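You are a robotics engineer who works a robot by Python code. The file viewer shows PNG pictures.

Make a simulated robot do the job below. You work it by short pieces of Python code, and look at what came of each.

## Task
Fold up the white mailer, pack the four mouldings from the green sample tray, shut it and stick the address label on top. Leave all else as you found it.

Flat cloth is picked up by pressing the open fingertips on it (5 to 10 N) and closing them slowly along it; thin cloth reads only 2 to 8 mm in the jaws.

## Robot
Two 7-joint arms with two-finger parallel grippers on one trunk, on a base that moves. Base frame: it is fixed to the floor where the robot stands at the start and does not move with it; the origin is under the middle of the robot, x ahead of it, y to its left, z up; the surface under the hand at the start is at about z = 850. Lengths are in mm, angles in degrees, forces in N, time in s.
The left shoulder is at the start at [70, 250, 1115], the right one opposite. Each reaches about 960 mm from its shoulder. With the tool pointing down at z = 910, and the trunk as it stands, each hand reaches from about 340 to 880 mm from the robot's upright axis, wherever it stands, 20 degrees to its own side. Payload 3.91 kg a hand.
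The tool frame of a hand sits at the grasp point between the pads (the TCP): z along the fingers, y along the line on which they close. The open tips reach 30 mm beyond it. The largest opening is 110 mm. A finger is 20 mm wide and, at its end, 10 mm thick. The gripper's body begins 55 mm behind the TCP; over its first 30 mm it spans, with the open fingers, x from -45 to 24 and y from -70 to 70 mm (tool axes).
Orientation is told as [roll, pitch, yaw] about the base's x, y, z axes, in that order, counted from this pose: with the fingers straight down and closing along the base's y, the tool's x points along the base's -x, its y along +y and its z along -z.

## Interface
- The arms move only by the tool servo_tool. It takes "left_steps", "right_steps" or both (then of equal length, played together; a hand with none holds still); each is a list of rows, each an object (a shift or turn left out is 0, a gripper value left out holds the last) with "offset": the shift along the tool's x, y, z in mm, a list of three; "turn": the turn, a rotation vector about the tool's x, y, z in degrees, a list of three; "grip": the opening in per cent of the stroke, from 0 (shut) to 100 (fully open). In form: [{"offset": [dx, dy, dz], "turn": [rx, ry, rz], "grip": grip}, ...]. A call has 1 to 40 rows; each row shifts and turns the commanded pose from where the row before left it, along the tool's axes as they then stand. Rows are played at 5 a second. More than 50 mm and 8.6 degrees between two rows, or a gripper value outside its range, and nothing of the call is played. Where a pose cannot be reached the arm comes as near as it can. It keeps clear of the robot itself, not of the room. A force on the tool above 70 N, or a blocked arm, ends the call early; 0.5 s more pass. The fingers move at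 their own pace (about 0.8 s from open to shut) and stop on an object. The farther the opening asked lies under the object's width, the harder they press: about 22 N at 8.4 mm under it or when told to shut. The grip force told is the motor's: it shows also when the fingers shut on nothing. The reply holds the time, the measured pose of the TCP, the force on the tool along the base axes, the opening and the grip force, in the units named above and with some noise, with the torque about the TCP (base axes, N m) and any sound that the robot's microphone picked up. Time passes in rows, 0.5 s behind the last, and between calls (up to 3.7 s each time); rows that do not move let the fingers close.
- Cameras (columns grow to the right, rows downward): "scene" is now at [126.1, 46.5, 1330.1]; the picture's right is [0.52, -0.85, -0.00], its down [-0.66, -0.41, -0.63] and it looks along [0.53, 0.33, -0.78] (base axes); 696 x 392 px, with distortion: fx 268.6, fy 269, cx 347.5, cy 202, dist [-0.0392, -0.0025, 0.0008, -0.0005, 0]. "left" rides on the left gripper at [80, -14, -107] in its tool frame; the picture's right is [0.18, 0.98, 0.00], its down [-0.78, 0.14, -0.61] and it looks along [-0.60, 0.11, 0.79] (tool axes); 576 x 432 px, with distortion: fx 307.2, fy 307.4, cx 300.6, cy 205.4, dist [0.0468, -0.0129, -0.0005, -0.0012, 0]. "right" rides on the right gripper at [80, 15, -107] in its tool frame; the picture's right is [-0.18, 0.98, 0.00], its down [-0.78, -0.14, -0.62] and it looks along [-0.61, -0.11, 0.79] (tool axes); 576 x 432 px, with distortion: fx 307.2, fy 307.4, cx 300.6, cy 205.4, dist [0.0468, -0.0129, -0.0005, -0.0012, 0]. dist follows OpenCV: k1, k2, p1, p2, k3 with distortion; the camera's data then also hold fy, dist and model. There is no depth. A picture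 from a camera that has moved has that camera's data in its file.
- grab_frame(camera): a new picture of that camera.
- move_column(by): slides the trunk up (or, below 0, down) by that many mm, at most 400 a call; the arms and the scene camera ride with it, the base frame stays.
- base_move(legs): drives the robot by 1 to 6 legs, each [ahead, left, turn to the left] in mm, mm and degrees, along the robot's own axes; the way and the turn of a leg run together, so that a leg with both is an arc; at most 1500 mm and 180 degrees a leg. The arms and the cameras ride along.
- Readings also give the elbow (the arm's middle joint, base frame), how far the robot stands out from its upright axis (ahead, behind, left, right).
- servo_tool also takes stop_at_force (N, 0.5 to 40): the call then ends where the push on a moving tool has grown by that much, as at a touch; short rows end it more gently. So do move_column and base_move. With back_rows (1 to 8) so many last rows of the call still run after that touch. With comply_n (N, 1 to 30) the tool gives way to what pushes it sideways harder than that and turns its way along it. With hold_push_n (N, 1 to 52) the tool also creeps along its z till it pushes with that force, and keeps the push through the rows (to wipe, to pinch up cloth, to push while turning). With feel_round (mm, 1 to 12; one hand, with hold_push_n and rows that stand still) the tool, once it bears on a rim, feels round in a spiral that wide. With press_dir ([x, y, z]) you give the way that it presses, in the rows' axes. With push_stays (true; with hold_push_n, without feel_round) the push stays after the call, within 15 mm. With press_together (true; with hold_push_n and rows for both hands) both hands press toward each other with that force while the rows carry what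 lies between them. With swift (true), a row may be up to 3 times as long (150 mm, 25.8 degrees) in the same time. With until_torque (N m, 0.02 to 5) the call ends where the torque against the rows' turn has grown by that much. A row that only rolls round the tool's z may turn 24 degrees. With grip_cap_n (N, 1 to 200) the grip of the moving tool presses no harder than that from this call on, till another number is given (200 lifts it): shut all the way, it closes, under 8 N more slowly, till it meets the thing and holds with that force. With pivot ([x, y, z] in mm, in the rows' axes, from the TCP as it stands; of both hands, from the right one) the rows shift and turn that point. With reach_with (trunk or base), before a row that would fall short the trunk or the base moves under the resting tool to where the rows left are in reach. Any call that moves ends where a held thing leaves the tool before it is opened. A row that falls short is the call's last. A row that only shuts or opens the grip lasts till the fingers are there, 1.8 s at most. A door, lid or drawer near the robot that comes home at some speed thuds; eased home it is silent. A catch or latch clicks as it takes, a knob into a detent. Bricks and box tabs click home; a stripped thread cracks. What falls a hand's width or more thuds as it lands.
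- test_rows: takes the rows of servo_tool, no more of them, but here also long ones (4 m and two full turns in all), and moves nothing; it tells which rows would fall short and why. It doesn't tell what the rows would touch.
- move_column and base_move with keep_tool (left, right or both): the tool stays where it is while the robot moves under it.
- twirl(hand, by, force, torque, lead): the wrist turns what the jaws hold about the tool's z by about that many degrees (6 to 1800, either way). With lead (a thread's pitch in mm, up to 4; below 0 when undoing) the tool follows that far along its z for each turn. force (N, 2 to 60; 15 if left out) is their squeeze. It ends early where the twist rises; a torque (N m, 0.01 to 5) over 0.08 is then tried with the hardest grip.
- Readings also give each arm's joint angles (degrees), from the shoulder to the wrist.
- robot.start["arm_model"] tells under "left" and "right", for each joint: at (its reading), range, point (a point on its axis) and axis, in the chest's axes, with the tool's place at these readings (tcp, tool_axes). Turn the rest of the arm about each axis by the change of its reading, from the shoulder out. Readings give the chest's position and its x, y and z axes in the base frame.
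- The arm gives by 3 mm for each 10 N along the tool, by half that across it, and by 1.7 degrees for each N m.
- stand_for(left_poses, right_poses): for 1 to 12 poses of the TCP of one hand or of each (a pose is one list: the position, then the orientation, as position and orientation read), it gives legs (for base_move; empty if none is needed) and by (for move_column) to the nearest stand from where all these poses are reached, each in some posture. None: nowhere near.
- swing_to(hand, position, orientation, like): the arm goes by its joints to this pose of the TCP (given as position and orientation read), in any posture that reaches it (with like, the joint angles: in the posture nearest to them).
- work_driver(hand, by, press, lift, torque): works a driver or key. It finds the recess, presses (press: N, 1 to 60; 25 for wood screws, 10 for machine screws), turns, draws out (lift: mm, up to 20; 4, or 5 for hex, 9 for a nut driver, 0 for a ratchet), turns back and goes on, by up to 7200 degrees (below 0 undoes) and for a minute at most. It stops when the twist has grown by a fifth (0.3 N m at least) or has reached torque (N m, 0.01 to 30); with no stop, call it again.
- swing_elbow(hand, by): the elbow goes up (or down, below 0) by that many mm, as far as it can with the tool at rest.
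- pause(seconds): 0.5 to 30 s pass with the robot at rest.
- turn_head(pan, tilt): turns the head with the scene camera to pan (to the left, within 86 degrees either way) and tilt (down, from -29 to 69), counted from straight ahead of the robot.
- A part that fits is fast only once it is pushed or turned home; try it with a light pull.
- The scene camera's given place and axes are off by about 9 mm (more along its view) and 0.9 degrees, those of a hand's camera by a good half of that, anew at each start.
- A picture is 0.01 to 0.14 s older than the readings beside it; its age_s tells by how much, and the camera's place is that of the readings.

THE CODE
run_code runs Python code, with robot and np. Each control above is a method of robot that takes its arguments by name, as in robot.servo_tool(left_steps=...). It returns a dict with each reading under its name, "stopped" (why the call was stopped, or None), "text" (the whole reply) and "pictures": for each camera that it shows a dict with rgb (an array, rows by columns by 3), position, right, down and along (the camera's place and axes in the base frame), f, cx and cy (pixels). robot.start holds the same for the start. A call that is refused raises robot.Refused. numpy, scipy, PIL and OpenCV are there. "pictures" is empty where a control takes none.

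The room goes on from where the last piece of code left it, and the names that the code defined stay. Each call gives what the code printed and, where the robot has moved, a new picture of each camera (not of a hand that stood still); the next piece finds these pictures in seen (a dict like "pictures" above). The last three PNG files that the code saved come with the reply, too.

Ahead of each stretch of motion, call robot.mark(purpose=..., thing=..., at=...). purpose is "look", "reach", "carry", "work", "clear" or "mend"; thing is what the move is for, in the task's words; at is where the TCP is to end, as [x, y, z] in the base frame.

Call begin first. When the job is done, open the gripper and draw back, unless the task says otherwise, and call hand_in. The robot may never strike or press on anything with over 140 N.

Request:
begin()

```text
The code runs in /workdir/runs/start0.
time: 0.0
left_position: [429.6, 542.9, 1120.3]
left_orientation: [-0.1, 0.1, 0.0]
left_contact_force: [0.0, 0.4, -0.1]
left_wrist_torque: [0.01, 0.02, -0.02]
left_finger_gap: 109.9
left_gripper_force: 0.1
left_joint angles: [5.0, 103.7, 14.0, 105.2, 108.7, -104.1, 18.6]
left_elbow: [80.6, 635.6, 1217.3]
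right_position: [577.1, 1.6, 1159.5]
right_orientation: [-0.1, 0.0, -0.1]
right_contact_force: [0.0, -0.3, -1.2]
right_wrist_torque: [-0.04, 0.04, 0.02]
right_finger_gap: 110.3
right_gripper_force: 0.0
right_joint angles: [100.1, 11.8, -67.8, 81.5, -83.2, 115.2, -106.9]
right_elbow: [457.5, -314.0, 1191.9]
trunk travel left (down, up): [-550.0, 390.0]
robot x, y, heading: [3.2, 2.6, 0.1]
stands out: [628.0, 290.0, 715.0, 392.0]
chest position: [2.8, 1.8, 1114.3]
chest axes: [[1.0, 0.0, -0.0033], [0.0, 1.0, -0.0019], [0.0033, 0.0019, 1.0]]
head pan, tilt: [31.6, 51.0]
at 0 s; pictures: scene, right, left
```

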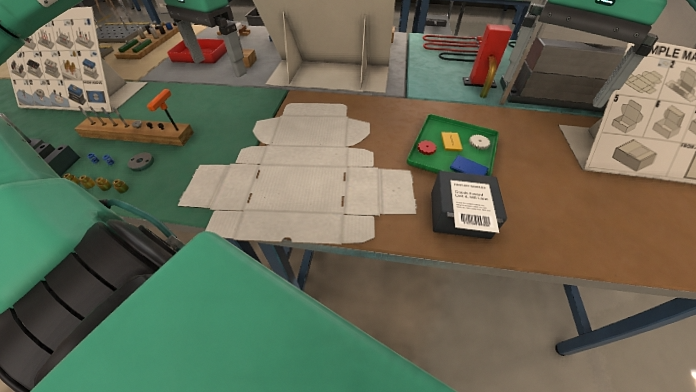

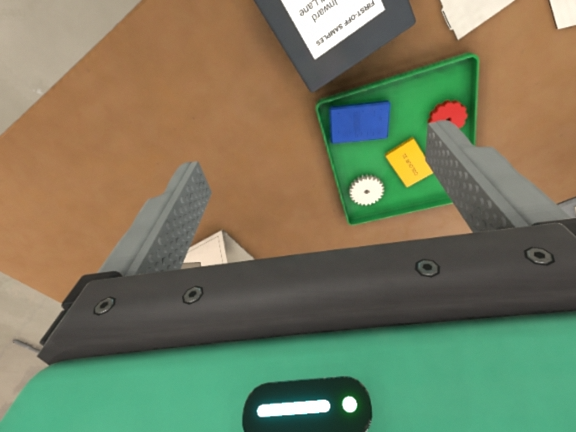

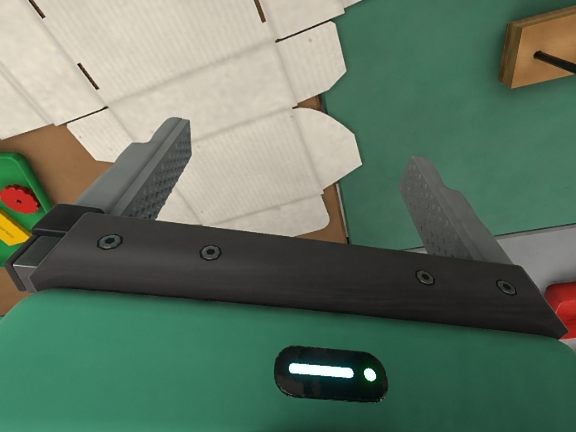

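```python
import numpy as np, cv2, json
from PIL import Image
print(robot.start.keys())
for k,v in robot.start.items():
    if k not in ('pictures','text'): print(k, v)
for c,p in robot.start['pictures'].items():
    print(c,{k:v for k,v in p.items() if k!='rgb'})
P0=robot.start['pictures']
def up(img,box,s,name):
    x0,y0,x1,y1=box
    im=Image.fromarray(img[y0:y1,x0:x1]).resize(((x1-x0)*s,(y1-y0)*s),Image.LANCZOS); im.save(name)
up(P0['scene']['rgb'],(160,80,520,270),4,'a.png')
up(P0['scene']['rgb'],(540,20,696,200),6,'b.png')
```

```text
dict_keys(['stopped', 'text', 'time', 'left_position', 'left_orientation', 'left_contact_force', 'left_wrist_torque', 'left_finger_gap', 'left_gripper_force', 'left_joint angles', 'left_elbow', 'right_position', 'right_orientation', 'right_contact_force', 'right_wrist_torque', 'right_finger_gap', 'right_gripper_force', 'right_joint angles', 'right_elbow', 'trunk travel left (down, up)', 'robot x, y, heading', 'stands out', 'chest position', 'chest axes', 'head pan, tilt', 'pictures', 'arm_model'])
stopped None
time 0.0
left_position [429.6, 542.9, 1120.3]
left_orientation [-0.1, 0.1, 0.0]
left_contact_force [0.0, 0.4, -0.1]
left_wrist_torque [0.01, 0.02, -0.02]
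left_finger_gap 109.9
left_gripper_force 0.1
left_joint angles [5.0, 103.7, 14.0, 105.2, 108.7, -104.1, 18.6]
left_elbow [80.6, 635.6, 1217.3]
right_position [577.1, 1.6, 1159.5]
right_orientation [-0.1, 0.0, -0.1]
right_contact_force [0.0, -0.3, -1.2]
right_wrist_torque [-0.04, 0.04, 0.02]
right_finger_gap 110.3
right_gripper_force 0.0
right_joint angles [100.1, 11.8, -67.8, 81.5, -83.2, 115.2, -106.9]
right_elbow [457.5, -314.0, 1191.9]
trunk travel left (down, up) [-550.0, 390.0]
robot x, y, heading [3.2, 2.6, 0.1]
stands out [628.0, 290.0, 715.0, 392.0]
chest position [2.8, 1.8, 1114.3]
chest axes [[1.0, 0.0, -0.0033], [0.0, 1.0, -0.0019], [0.0033, 0.0019, 1.0]]
head pan, tilt [31.6, 51.0]
arm_model {'left': {'at': [4.98, 103.73, 14.02, 105.2, 108.66, -104.09, 18.62], 'range': [[-66.0, 170.0], [-23.0, 147.0], [-147.0, 147.0], [2.0, 144.0], [-164.0, 164.0], [-115.0, 115.0], [-172.0, 172.0]], 'point': [[66.3, 172.3, 0.9], [66.3, 247.9, 1.0], [63.7, 364.4, 29.6], [76.6, 635.2, 102.7], [189.8, 616.8, 138.4], [420.6, 538.6, 200.8], [421.0, 538.8, 145.8]], 'axis': [[0.0, -1.0, -0.0019], [0.9959, -0.0002, 0.0902], [0.0214, -0.971, -0.2381], [0.3263, 0.2319, -0.9164], [-0.9176, 0.3107, -0.248], [-0.3196, -0.9475, -0.0045], [-0.0058, -0.0027, 1.0]], 'slides': [False, False, False, False, False, False, False], 'tcp': [421.8, 539.2, 10.8], 'tool_axes': [[-1.0, 0.0005, -0.0058], [0.0004, 1.0, 0.0027], [0.0058, 0.0027, -1.0]]}, 'right': {'at': [100.09, 11.85, -67.78, 81.48, -83.17, 115.17, -106.91], 'range': [[-66.0, 170.0], [-23.0, 147.0], [-147.0, 147.0], [2.0, 144.0], [-164.0, 164.0], [-115.0, 115.0], [-172.0, 172.0]], 'point': [[66.3, -176.5, 0.2], [66.3, -252.1, 0.1], [181.8, -276.7, 21.0], [453.8, -316.2, 78.0], [503.4, -220.6, 131.0], [569.0, -3.0, 239.0], [569.4, -2.8, 184.0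]], 'axis': [[0.0, -1.0, -0.0019], [0.1785, 0.0018, -0.9839], [0.963, -0.2056, 0.1743], [-0.2416, -0.3718, 0.8963], [0.2608, 0.8648, 0.4291], [-0.9568, 0.2908, -0.0046], [0.0056, 0.0026, -1.0]], 'slides': [False, False, False, False, False, False, False], 'tcp': [570.1, -2.5, 49.0], 'tool_axes': [[-1.0, 0.0001, -0.0056], [0.0, 1.0, 0.0026], [0.0056, 0.0026, -1.0]]}}
scene {'position': array([ 126.1,   46.5, 1330.1]), 'right': array([ 5.240e-01, -8.517e-01, -2.000e-04]), 'down': array([-0.6641, -0.4084, -0.6262]), 'along': array([ 0.5333,  0.3282, -0.7796]), 'f': 268.6, 'cx': 347.5, 'cy': 202.0, 'fy': 269.0, 'dist': array([-0.0392, -0.0025,  0.0008, -0.0005,  0.    ]), 'model': 'radial', 'age_s': 0.021}
right {'position': array([ 497.5,   15.6, 1266.7]), 'right': array([ 0.1791,  0.9839, -0.0022]), 'down': array([ 0.7759, -0.1399,  0.615 ]), 'along': array([ 0.6048, -0.1117, -0.7884]), 'f': 307.2, 'cx': 300.6, 'cy': 205.4, 'fy': 307.4, 'dist': array([ 0.0468, -0.0129, -0.0005, -0.0012,  0.    ]), 'model': 'radial', 'age_s': 0.013}
left {'position': array([ 349.5,  530.7, 1227.5]), 'right': array([-0.1783,  0.984 , -0.0011]), 'down': array([0.7762, 0.1413, 0.6144]), 'along': array([ 0.6047,  0.1087, -0.7889]), 'f': 307.2, 'cx': 300.6, 'cy': 205.4, 'fy': 307.4, 'dist': array([ 0.0468, -0.0129, -0.0005, -0.0012,  0.    ]), 'model': 'radial', 'age_s': 0.043}
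at 0 s; pictures: a.png, b.png
```

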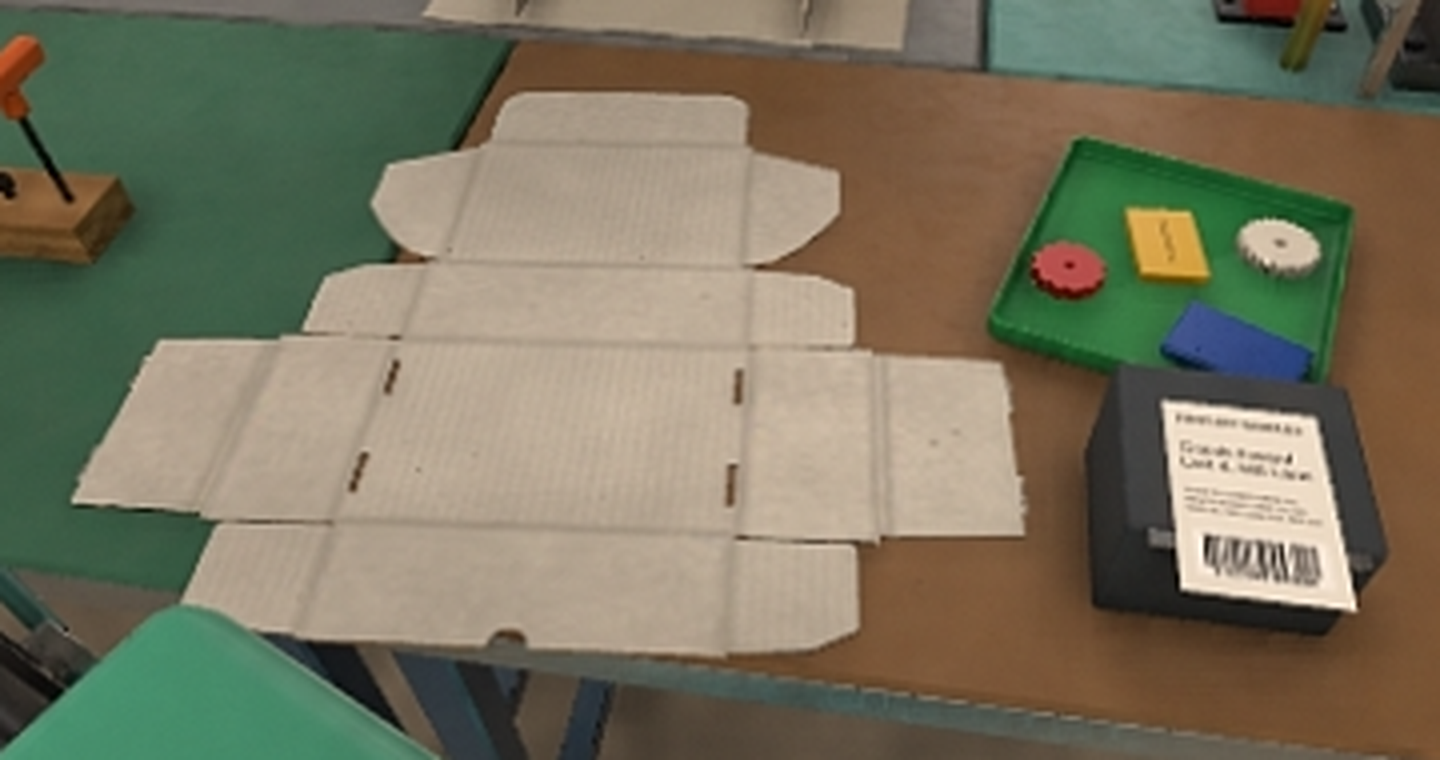

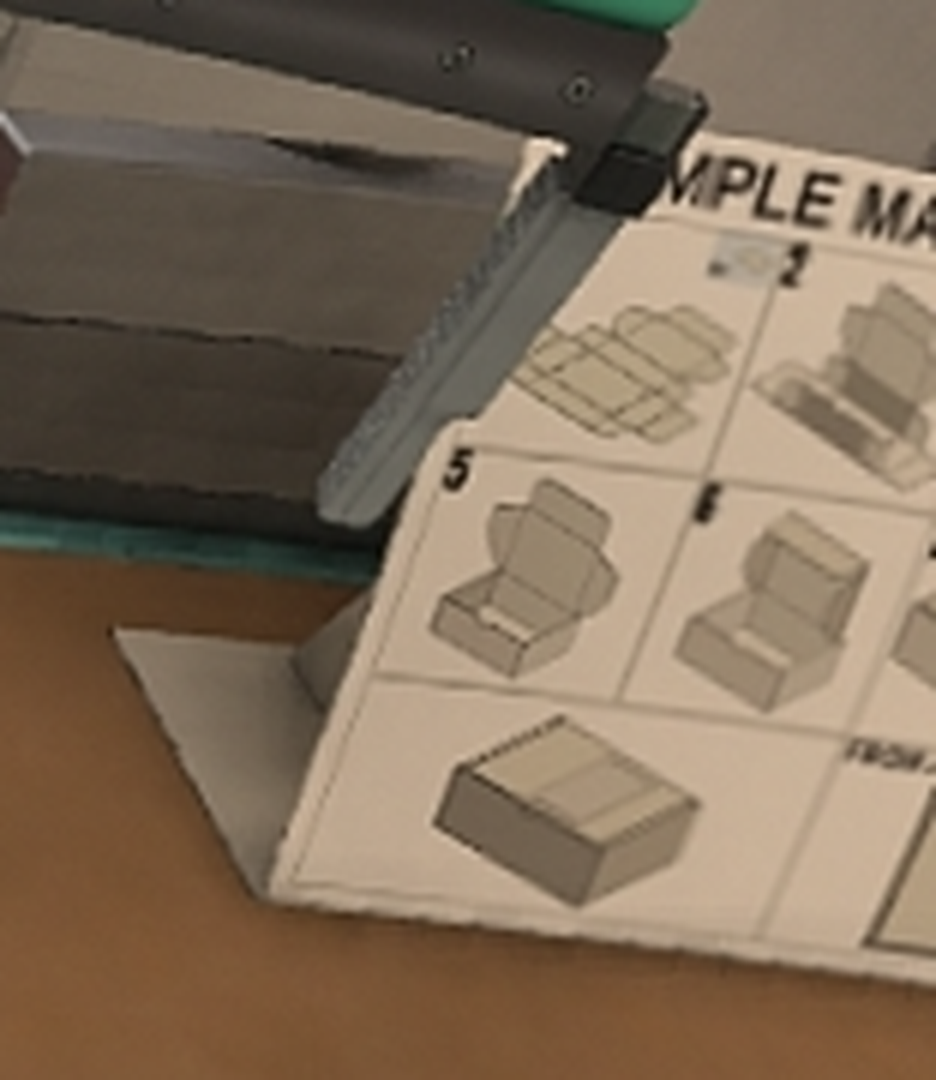

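```python
from scipy.spatial.transform import Rotation as Rot
def K_(p): return np.array([[p['f'],0,p['cx']],[0,p.get('fy',p['f']),p['cy']],[0,0,1.]])
def Rc_(p):
    R=np.array([p['right'],p['down'],p['along']],float).T
    u,s,vt=np.linalg.svd(R); return u@vt
def ray(p,uv):
    n=cv2.undistortPointsIter(np.array(uv,float).reshape(-1,1,2),K_(p),np.array(p['dist'],float),None,None,(3,50,1e-9)).reshape(-1,2)
    d=np.c_[n,np.ones(len(n))]@Rc_(p).T
    return d/np.linalg.norm(d,axis=1)[:,None]
def onz(p,uv,z):
    d=ray(p,uv); o=np.array(p['position'],float)
    return o+d*((z-o[2])/d[:,2])[:,None]
def proj(p,X):
    X=np.array(X,float).reshape(-1,3)
    c=(X-np.array(p['position']))@Rc_(p)
    uv,_=cv2.projectPoints(c,np.zeros(3),np.zeros(3),K_(p),np.array(p['dist'],float))
    return uv.reshape(-1,2)
def tri(obs):
    A=np.zeros((3,3));b=np.zeros(3)
    for p,uv in obs:
        d=ray(p,[uv])[0];M=np.eye(3)-np.outer(d,d);A+=M;b+=M@np.array(p['position'])
    X=np.linalg.solve(A,b)
    return X,[np.round(proj(p,X)[0]-uv,1) for p,uv in obs]
np.set_printoptions(precision=1,suppress=True,linewidth=150)
robot.mark(purpose='look',thing='mailer instruction card',at=[577,2,1160])
r=robot.turn_head(pan=-25,tilt=40)
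print(r['text'])
p=robot.grab_frame(camera='scene')
print(p.keys())
```

```text
time: 1.7
left_position: [429.4, 543.0, 1120.0]
left_orientation: [-0.1, 0.2, 0.0]
left_contact_force: [0.0, 0.3, 0.6]
left_wrist_torque: [-0.01, 0.0, 0.0]
left_finger_gap: 109.9
left_gripper_force: 0.1
left_joint angles: [5.0, 103.7, 14.0, 105.2, 108.7, -104.2, 18.6]
left_elbow: [79.5, 639.2, 1215.4]
right_position: [577.3, 1.8, 1159.6]
right_orientation: [-0.1, 0.0, -0.1]
right_contact_force: [-1.2, 0.0, 0.2]
right_wrist_torque: [0.01, 0.01, -0.01]
right_finger_gap: 110.3
right_gripper_force: 0.0
right_joint angles: [100.1, 11.8, -67.8, 81.3, -83.2, 115.2, -107.0]
right_elbow: [457.5, -314.0, 1191.9]
trunk travel left (down, up): [-550.0, 390.0]
robot x, y, heading: [3.2, 2.6, 0.1]
stands out: [628.0, 290.0, 715.0, 392.0]
chest position: [2.8, 1.7, 1114.3]
chest axes: [[1.0, 0.0, -0.0034], [0.0, 1.0, -0.0018], [0.0034, 0.0018, 1.0]]
head pan, tilt: [-25.0, 40.0]
dict_keys(['stopped', 'text', 'taken', 'pictures'])
at 2 s; pictures: scene
```

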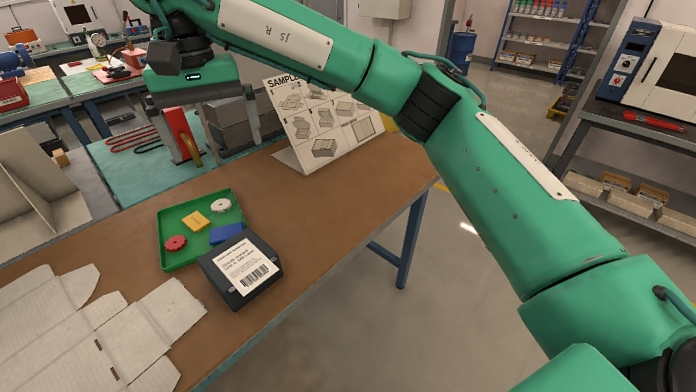

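```python
P1=p['pictures']['scene']
print({k:v for k,v in P1.items() if k!='rgb'})
up(P1['rgb'],(255,65,405,185),8,'a.png')
up(P1['rgb'],(140,175,300,320),7,'b.png')
up(P0['left']['rgb'],(0,0,400,290),3,'c.png')
```

```text
{'position': array([ 140.5,  -37.6, 1347.4]), 'right': array([-0.4, -0.9,  0. ]), 'down': array([-0.6,  0.3, -0.8]), 'along': array([ 0.7, -0.3, -0.6]), 'f': 268.6, 'cx': 347.5, 'cy': 202.0, 'fy': 269.0, 'dist': array([-0., -0.,  0., -0.,  0.]), 'model': 'radial', 'age_s': 0.046}
at 2 s; pictures: a.png, b.png, c.png
```

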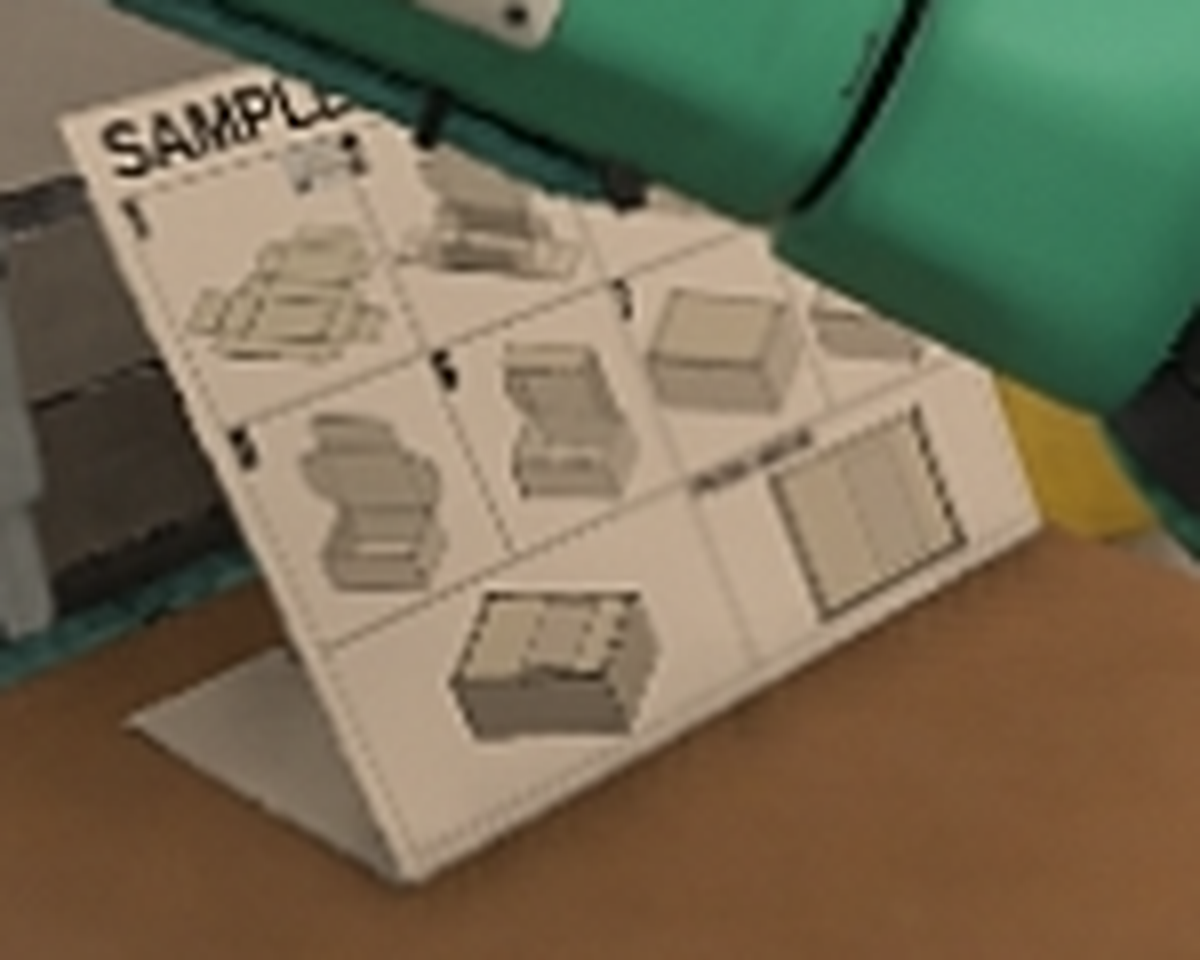

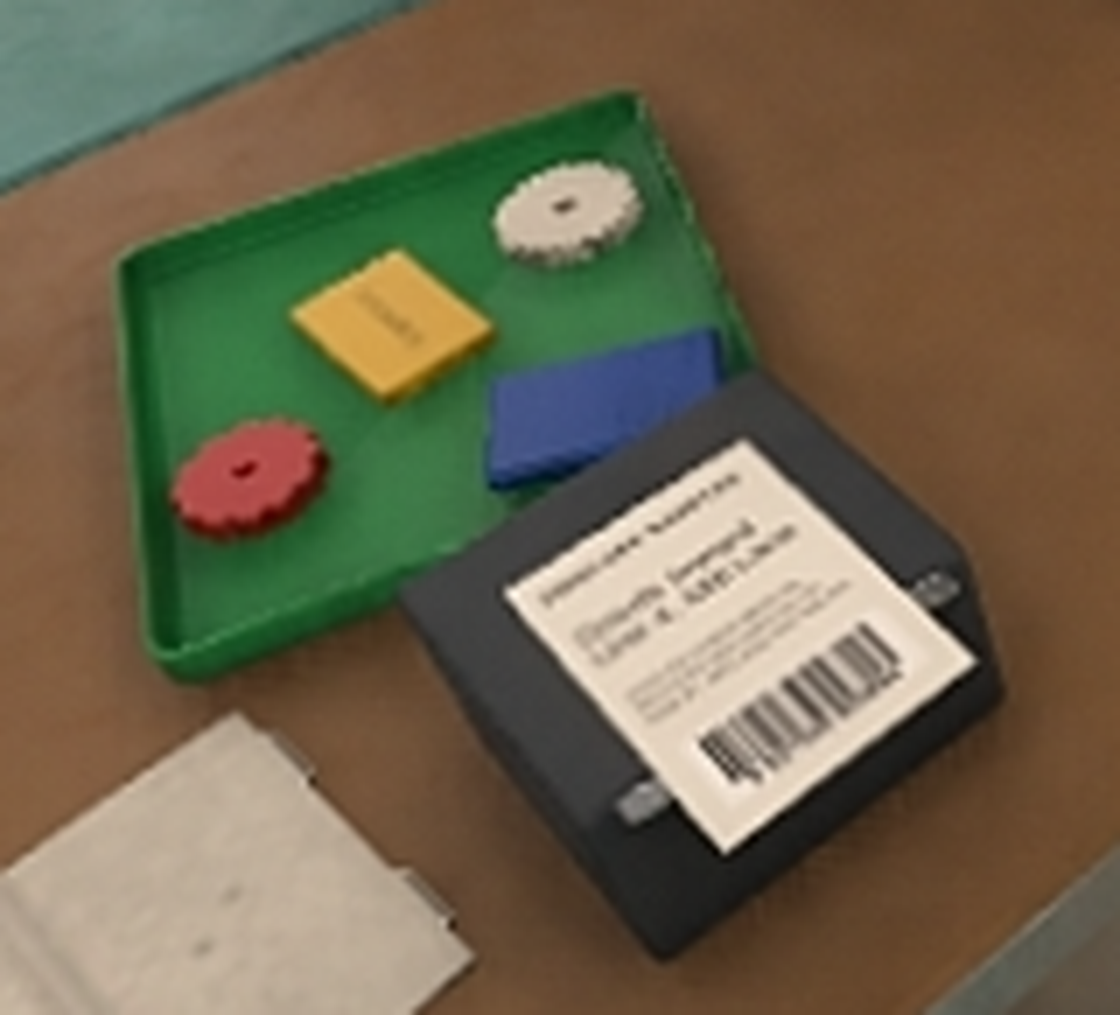

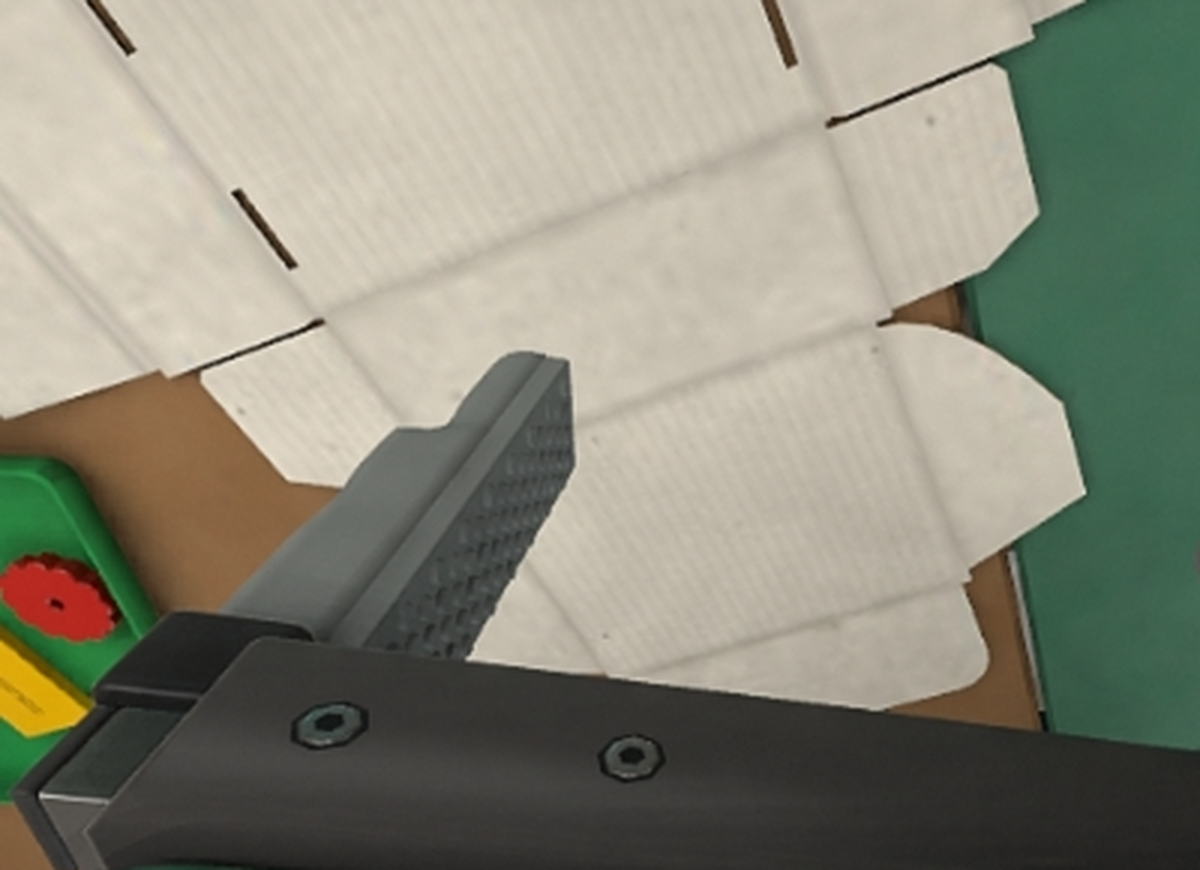

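```python
S0=P0['scene'];L0=P0['left'];R0=P0['right']
def a2s(u,v): return (160+(u+.5)/4-.5,80+(v+.5)/4-.5)
def c2l(u,v): return ((u+.5)/3-.5,(v+.5)/3-.5)
prs=[((397,361),(792,66)),((738,370),(293,267)),((738,404),(237,191)),((731,465),(132,52)),((371,204),(1063,402)),((385,166),(1085,493)),((872,351),(166,377)),((327,275),(1040,212))]
for a,b in prs:
    print(tri([(S0,a2s(*a)),(L0,c2l(*b))]), onz(S0,[a2s(*a)],851)[0], onz(L0,[c2l(*b)],851)[0])
```

```text
(array([414.1, 496.8, 852.1]), [array([-3.6,  2. ]), array([-5. ,  9.3])]) [425.  495.2 851. ] [404.9 501.1 851. ]
(array([521.6, 308. , 847.4]), [array([-2.8,  3. ]), array([-3.5,  7.8])]) [531.3 305.8 851. ] [509.6 316.2 851. ]
(array([496.7, 293.2, 846.8]), [array([-3.1,  3.2]), array([-3.8,  8.8])]) [506.5 290.3 851. ] [484.4 302.4 851. ]
(array([454.5, 271. , 847.3]), [array([-3.1,  2.9]), array([-3.4,  8.9])]) [463.1 268.  851. ] [444.3 279.6 851. ]
(array([520.2, 625.4, 853.2]), [array([-3.8,  2.5]), array([-5.9,  8.3])]) [536.3 627.  851. ] [508.4 630.2 851. ]
(array([561.9, 649.9, 852.2]), [array([-3.1,  2.4]), array([-4.6,  7. ])]) [576.7 652.  851. ] [550.5 653.3 851. ]
(array([581.6, 244. , 846.2]), [array([-2.5,  3.2]), array([-3.5,  7.1])]) [590.7 242.  851. ] [567.7 254.7 851. ]
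(array([445.6, 593. , 856.7]), [array([-4.3,  2.1]), array([-7.2,  9.8])]) [462.  595.8 851. ] [435.2 599.3 851. ]
at 2 s; pictures: none, as the robot has not moved
```

```python
def ortho(p,org,ex,ey,xr,yr,z,s=2,grid=50):
    # picture: up = +ex, left = +ey
    xs=np.arange(xr[1],xr[0],-1/s); ys=np.arange(yr[1],yr[0],-1/s)
    Xg,Yg=np.meshgrid(xs,ys,indexing='ij')
    W=np.array(org)[None,:2]+Xg.reshape(-1,1)*np.array(ex)[None,:2]+Yg.reshape(-1,1)*np.array(ey)[None,:2]
    W=np.c_[W,np.full(len(W),z)]
    c=(W-np.array(p['position']))@Rc_(p)
    x=c[:,0]/c[:,2];y=c[:,1]/c[:,2];r2=x*x+y*y;k1,k2,p1,p2,k3=p['dist']
    f=1+k1*r2+k2*r2*r2
    u=p['f']*(x*f+2*p1*x*y+p2*(r2+2*x*x))+p['cx'];v=p['fy']*(y*f+p1*(r2+2*y*y)+2*p2*x*y)+p['cy']
    bad=(c[:,2]<1)|(r2>3.5);u[bad]=-100;v[bad]=-100
    im=cv2.remap(p['rgb'],u.reshape(Xg.shape).astype('f4'),v.reshape(Xg.shape).astype('f4'),cv2.INTER_CUBIC)
    if grid:
        for gx in np.arange(np.ceil(xr[0]/grid)*grid,xr[1],grid):
            for gy in np.arange(np.ceil(yr[0]/grid)*grid,yr[1],grid):
                cv2.drawMarker(im,(int((yr[1]-gy)*s),int((xr[1]-gx)*s)),(255,0,0),cv2.MARKER_CROSS,6,1)
            cv2.putText(im,'%d'%gx,(2,int((xr[1]-gx)*s)),0,0.4,(255,255,0),1)
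        for gy in np.arange(np.ceil(yr[0]/grid)*grid,yr[1],grid):
            cv2.putText(im,'%d'%gy,(int((yr[1]-gy)*s),12),0,0.4,(255,255,0),1)
    return im
def sv(im,n): Image.fromarray(im).save(n)
sv(ortho(S0,[0,0],[1,0],[0,1],(150,850),(-200,750),851,s=1.5),'a.png')
sv(ortho(L0,[0,0],[1,0],[0,1],(150,850),(-200,750),851,s=1.5),'b.png')
sv(ortho(P1,[0,0],[1,0],[0,1],(150,850),(-200,750),851,s=1.5),'c.png')
```

```text
at 2 s; pictures: a.png, b.png, c.png
```

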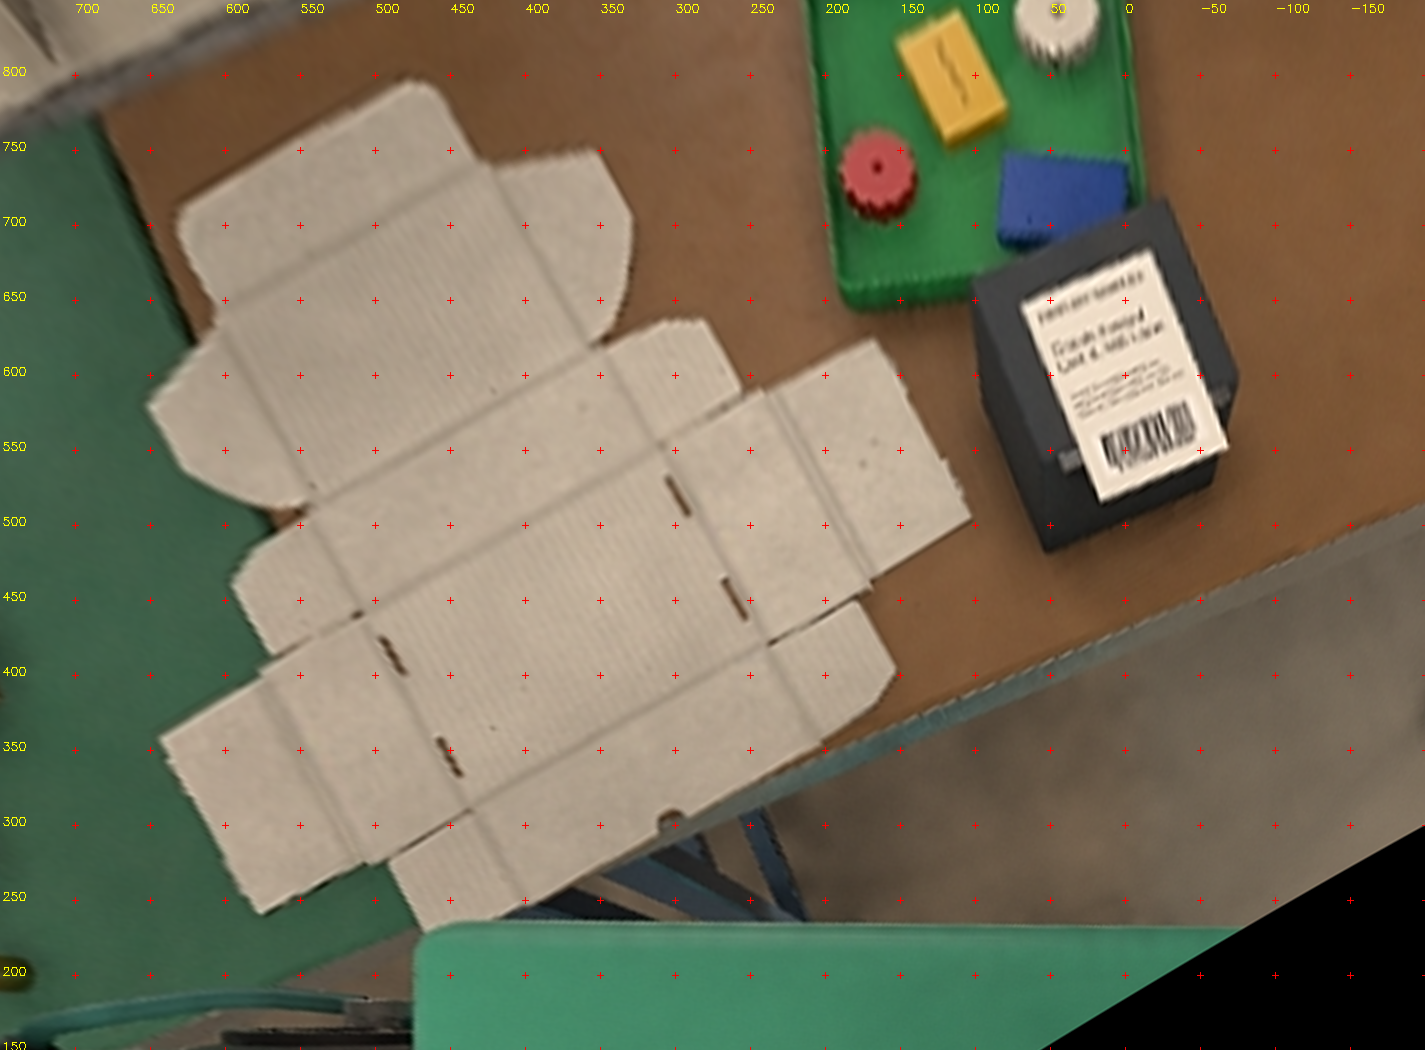

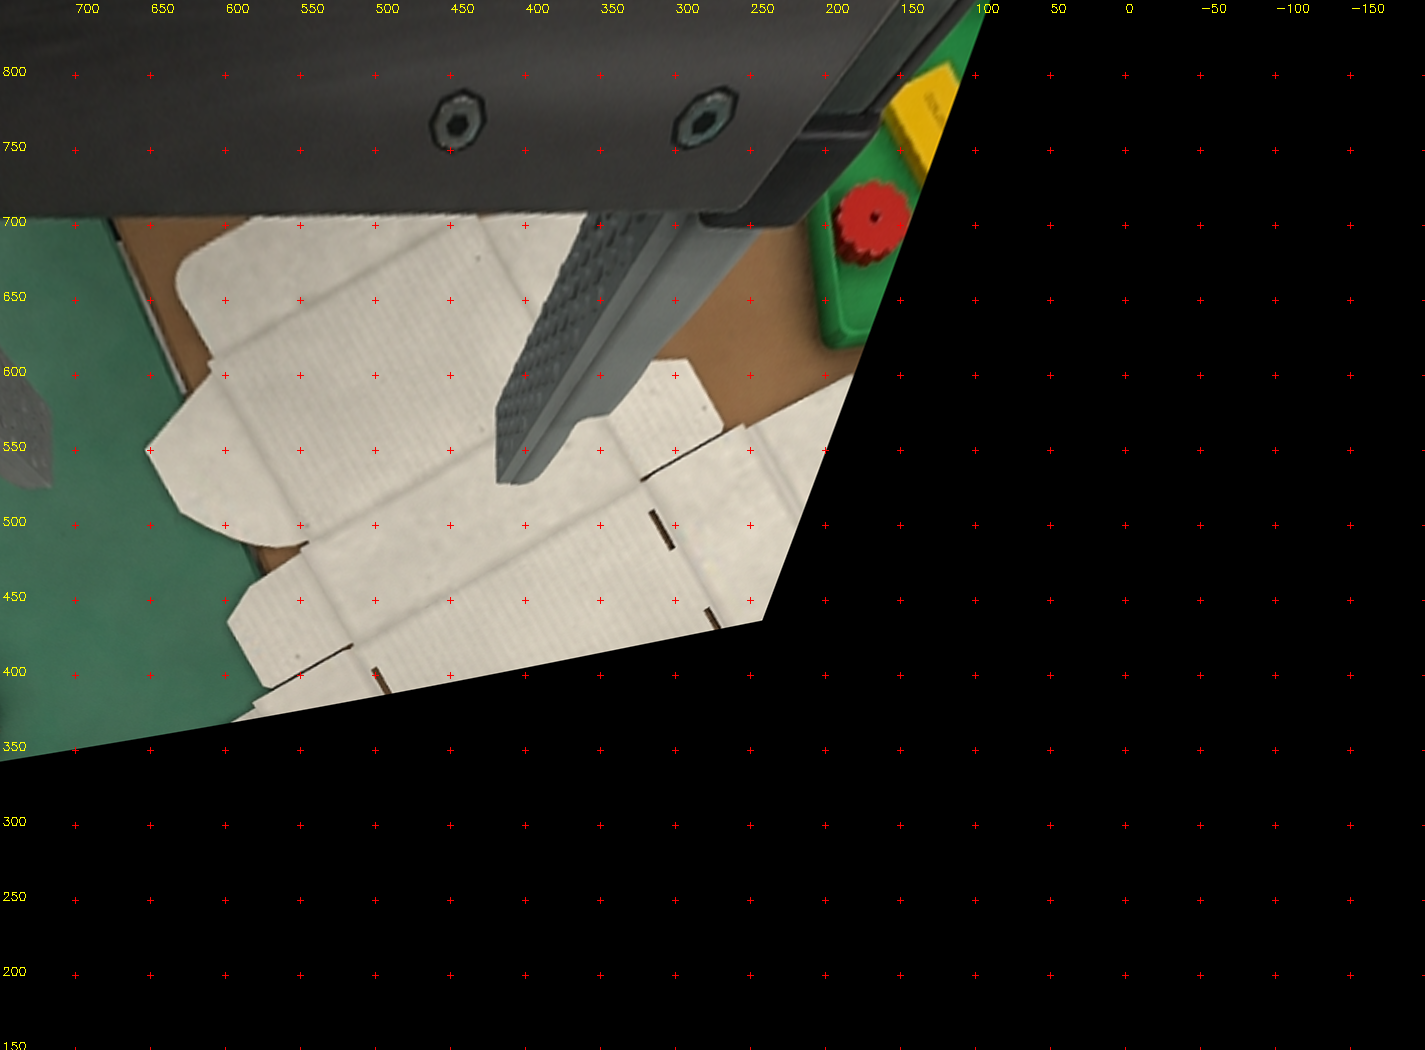

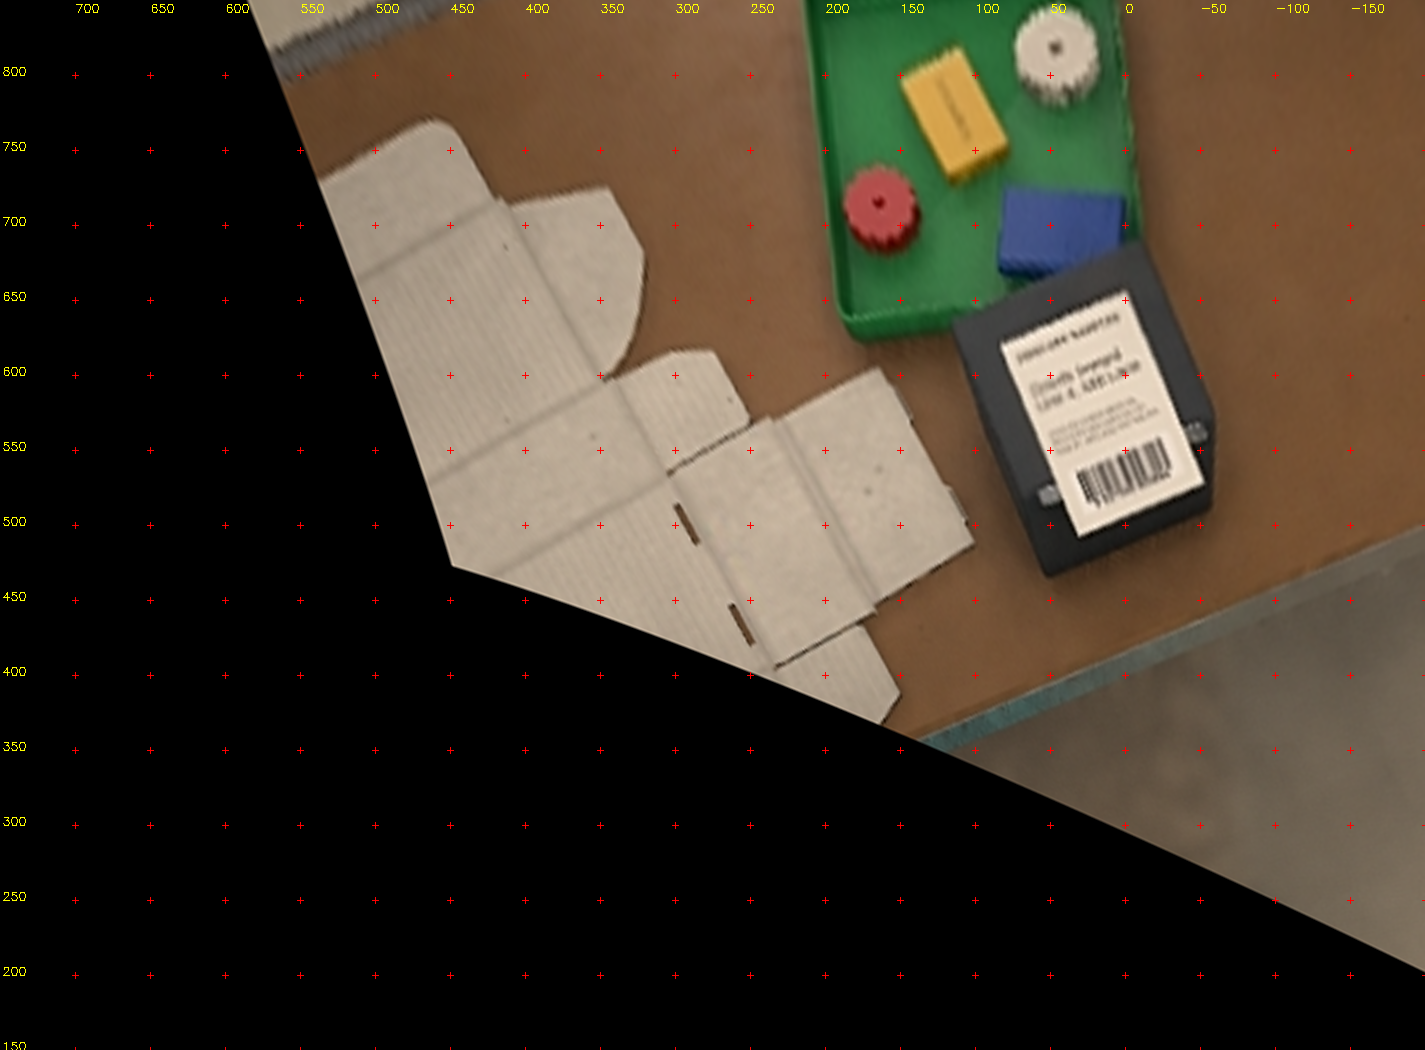

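```python
LOG=[]
def show(r,hands=('left','right')):
    global ST
    ST=r
    print('t',r['time'],'stopped:',r['stopped'])
    for h in hands:
        print(h,'pos',r[h+'_position'],'ori',r[h+'_orientation'],'F',r[h+'_contact_force'],'T',r[h+'_wrist_torque'],'gap',r[h+'_finger_gap'],'gf',r[h+'_gripper_force'],'q',r[h+'_joint angles'])
    for l in r['text'].split('\n'):
        k=l.split(':')[0]
        if not any(k.startswith(s) for s in ['time','left_p','left_o','left_c','left_w','left_f','left_g','left_j','left_e','right_p','right_o','right_c','right_w','right_f','right_g','right_j','right_e','trunk tr','robot x','stands out','chest','head pan']): print('  >',l)
robot.mark(purpose='reach',thing='white mailer',at=[430,393,1160])
r=robot.base_move(legs=[[-50,131,28.4]])
show(r);print(r['robot x, y, heading'],r['stands out'])
r=robot.turn_head(pan=0,tilt=52)
show(r)
```

```text
t 4.1 stopped: None
left pos [35.6, 795.8, 1121.1] ori [-0.1, 0.2, 28.7] F [-0.4, -0.2, -0.5] T [0.02, 0.01, 0.04] gap 109.9 gf 0.1 q [5.0, 103.7, 14.0, 105.2, 108.7, -104.1, 18.6]
right pos [425.9, 391.2, 1159.6] ori [-0.2, 0.1, 28.7] F [0.3, -0.4, 0.0] T [0.03, -0.02, 0.01] gap 110.3 gf 0.0 q [100.1, 11.8, -67.8, 81.4, -83.2, 115.2, -107.0]
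[-78.7, 112.2, 28.5] [628.0, 290.0, 714.0, 392.0]
t 5.4 stopped: None
left pos [35.6, 796.1, 1120.9] ori [-0.1, 0.2, 28.7] F [0.1, 0.3, -0.8] T [-0.02, 0.0, -0.03] gap 109.9 gf 0.0 q [5.0, 103.7, 14.0, 105.2, 108.7, -104.2, 18.6]
right pos [425.8, 391.4, 1159.5] ori [-0.2, 0.1, 28.7] F [0.8, -0.3, -0.2] T [-0.03, 0.03, -0.01] gap 110.3 gf 0.0 q [100.1, 11.8, -67.8, 81.4, -83.2, 115.2, -107.0]
at 5 s; pictures: scene, right, left
```

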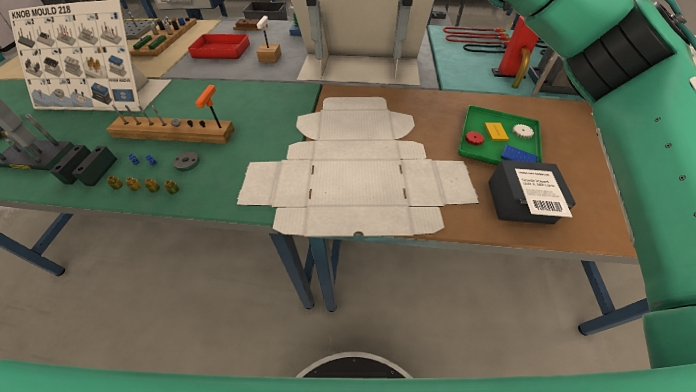

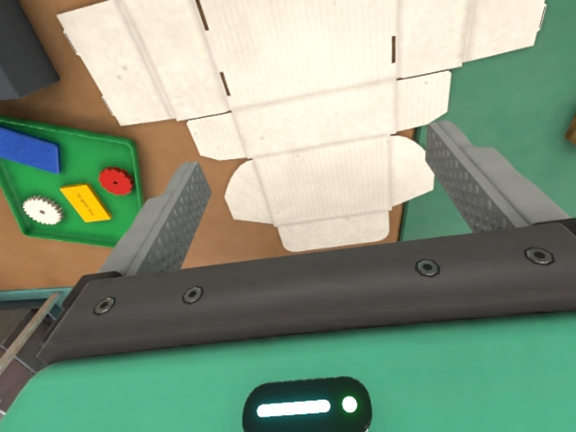

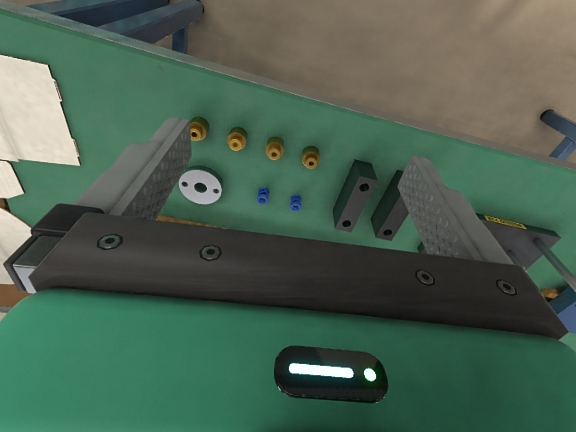

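```python
def grab(c,n=1):
    ps=[robot.grab_frame(camera=c)['pictures'][c] for i in range(n)]
    q=dict(ps[0]); q['rgb']=np.mean([x['rgb'].astype('f4') for x in ps],0).round().astype('u1')
    for k in ('position','right','down','along'): q[k]=np.mean([x[k] for x in ps],0)
    q['cam']=c
    return q
S2=grab('scene',6);R2=grab('right',4);L2=grab('left',4)
def zoom(p,box,s,name,marks=None,step=20):
    x0,y0,x1,y1=box
    im=np.array(Image.fromarray(p['rgb'][y0:y1,x0:x1]).resize(((x1-x0)*s,(y1-y0)*s),Image.BICUBIC))
    for x in range(int(np.ceil(x0/step)*step),x1,step):
        X=int((x-x0+.5)*s); cv2.line(im,(X,0),(X,6),(255,0,0),1); cv2.putText(im,str(x),(X-10,18),0,0.4,(255,0,0),1)
    for y in range(int(np.ceil(y0/step)*step),y1,step):
        Y=int((y-y0+.5)*s); cv2.line(im,(0,Y),(6,Y),(255,0,0),1); cv2.putText(im,str(y),(8,Y+4),0,0.4,(255,0,0),1)
    if marks is not None:
        for u,v in marks: cv2.drawMarker(im,(int(round((u-x0+.5)*s-.5)),int(round((v-y0+.5)*s-.5))),(255,0,255),cv2.MARKER_CROSS,9,1)
    if name: sv(im,name)
    return im
zoom(S2,(230,90,490,250),6,'a.png');zoom(R2,(0,0,576,270),3,'b.png');zoom(L2,(0,30,130,230),6,'c.png')
print(robot.grab_frame(camera='scene')['taken'])
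```

```text
at 5 s; pictures: a.png, b.png, c.png
```

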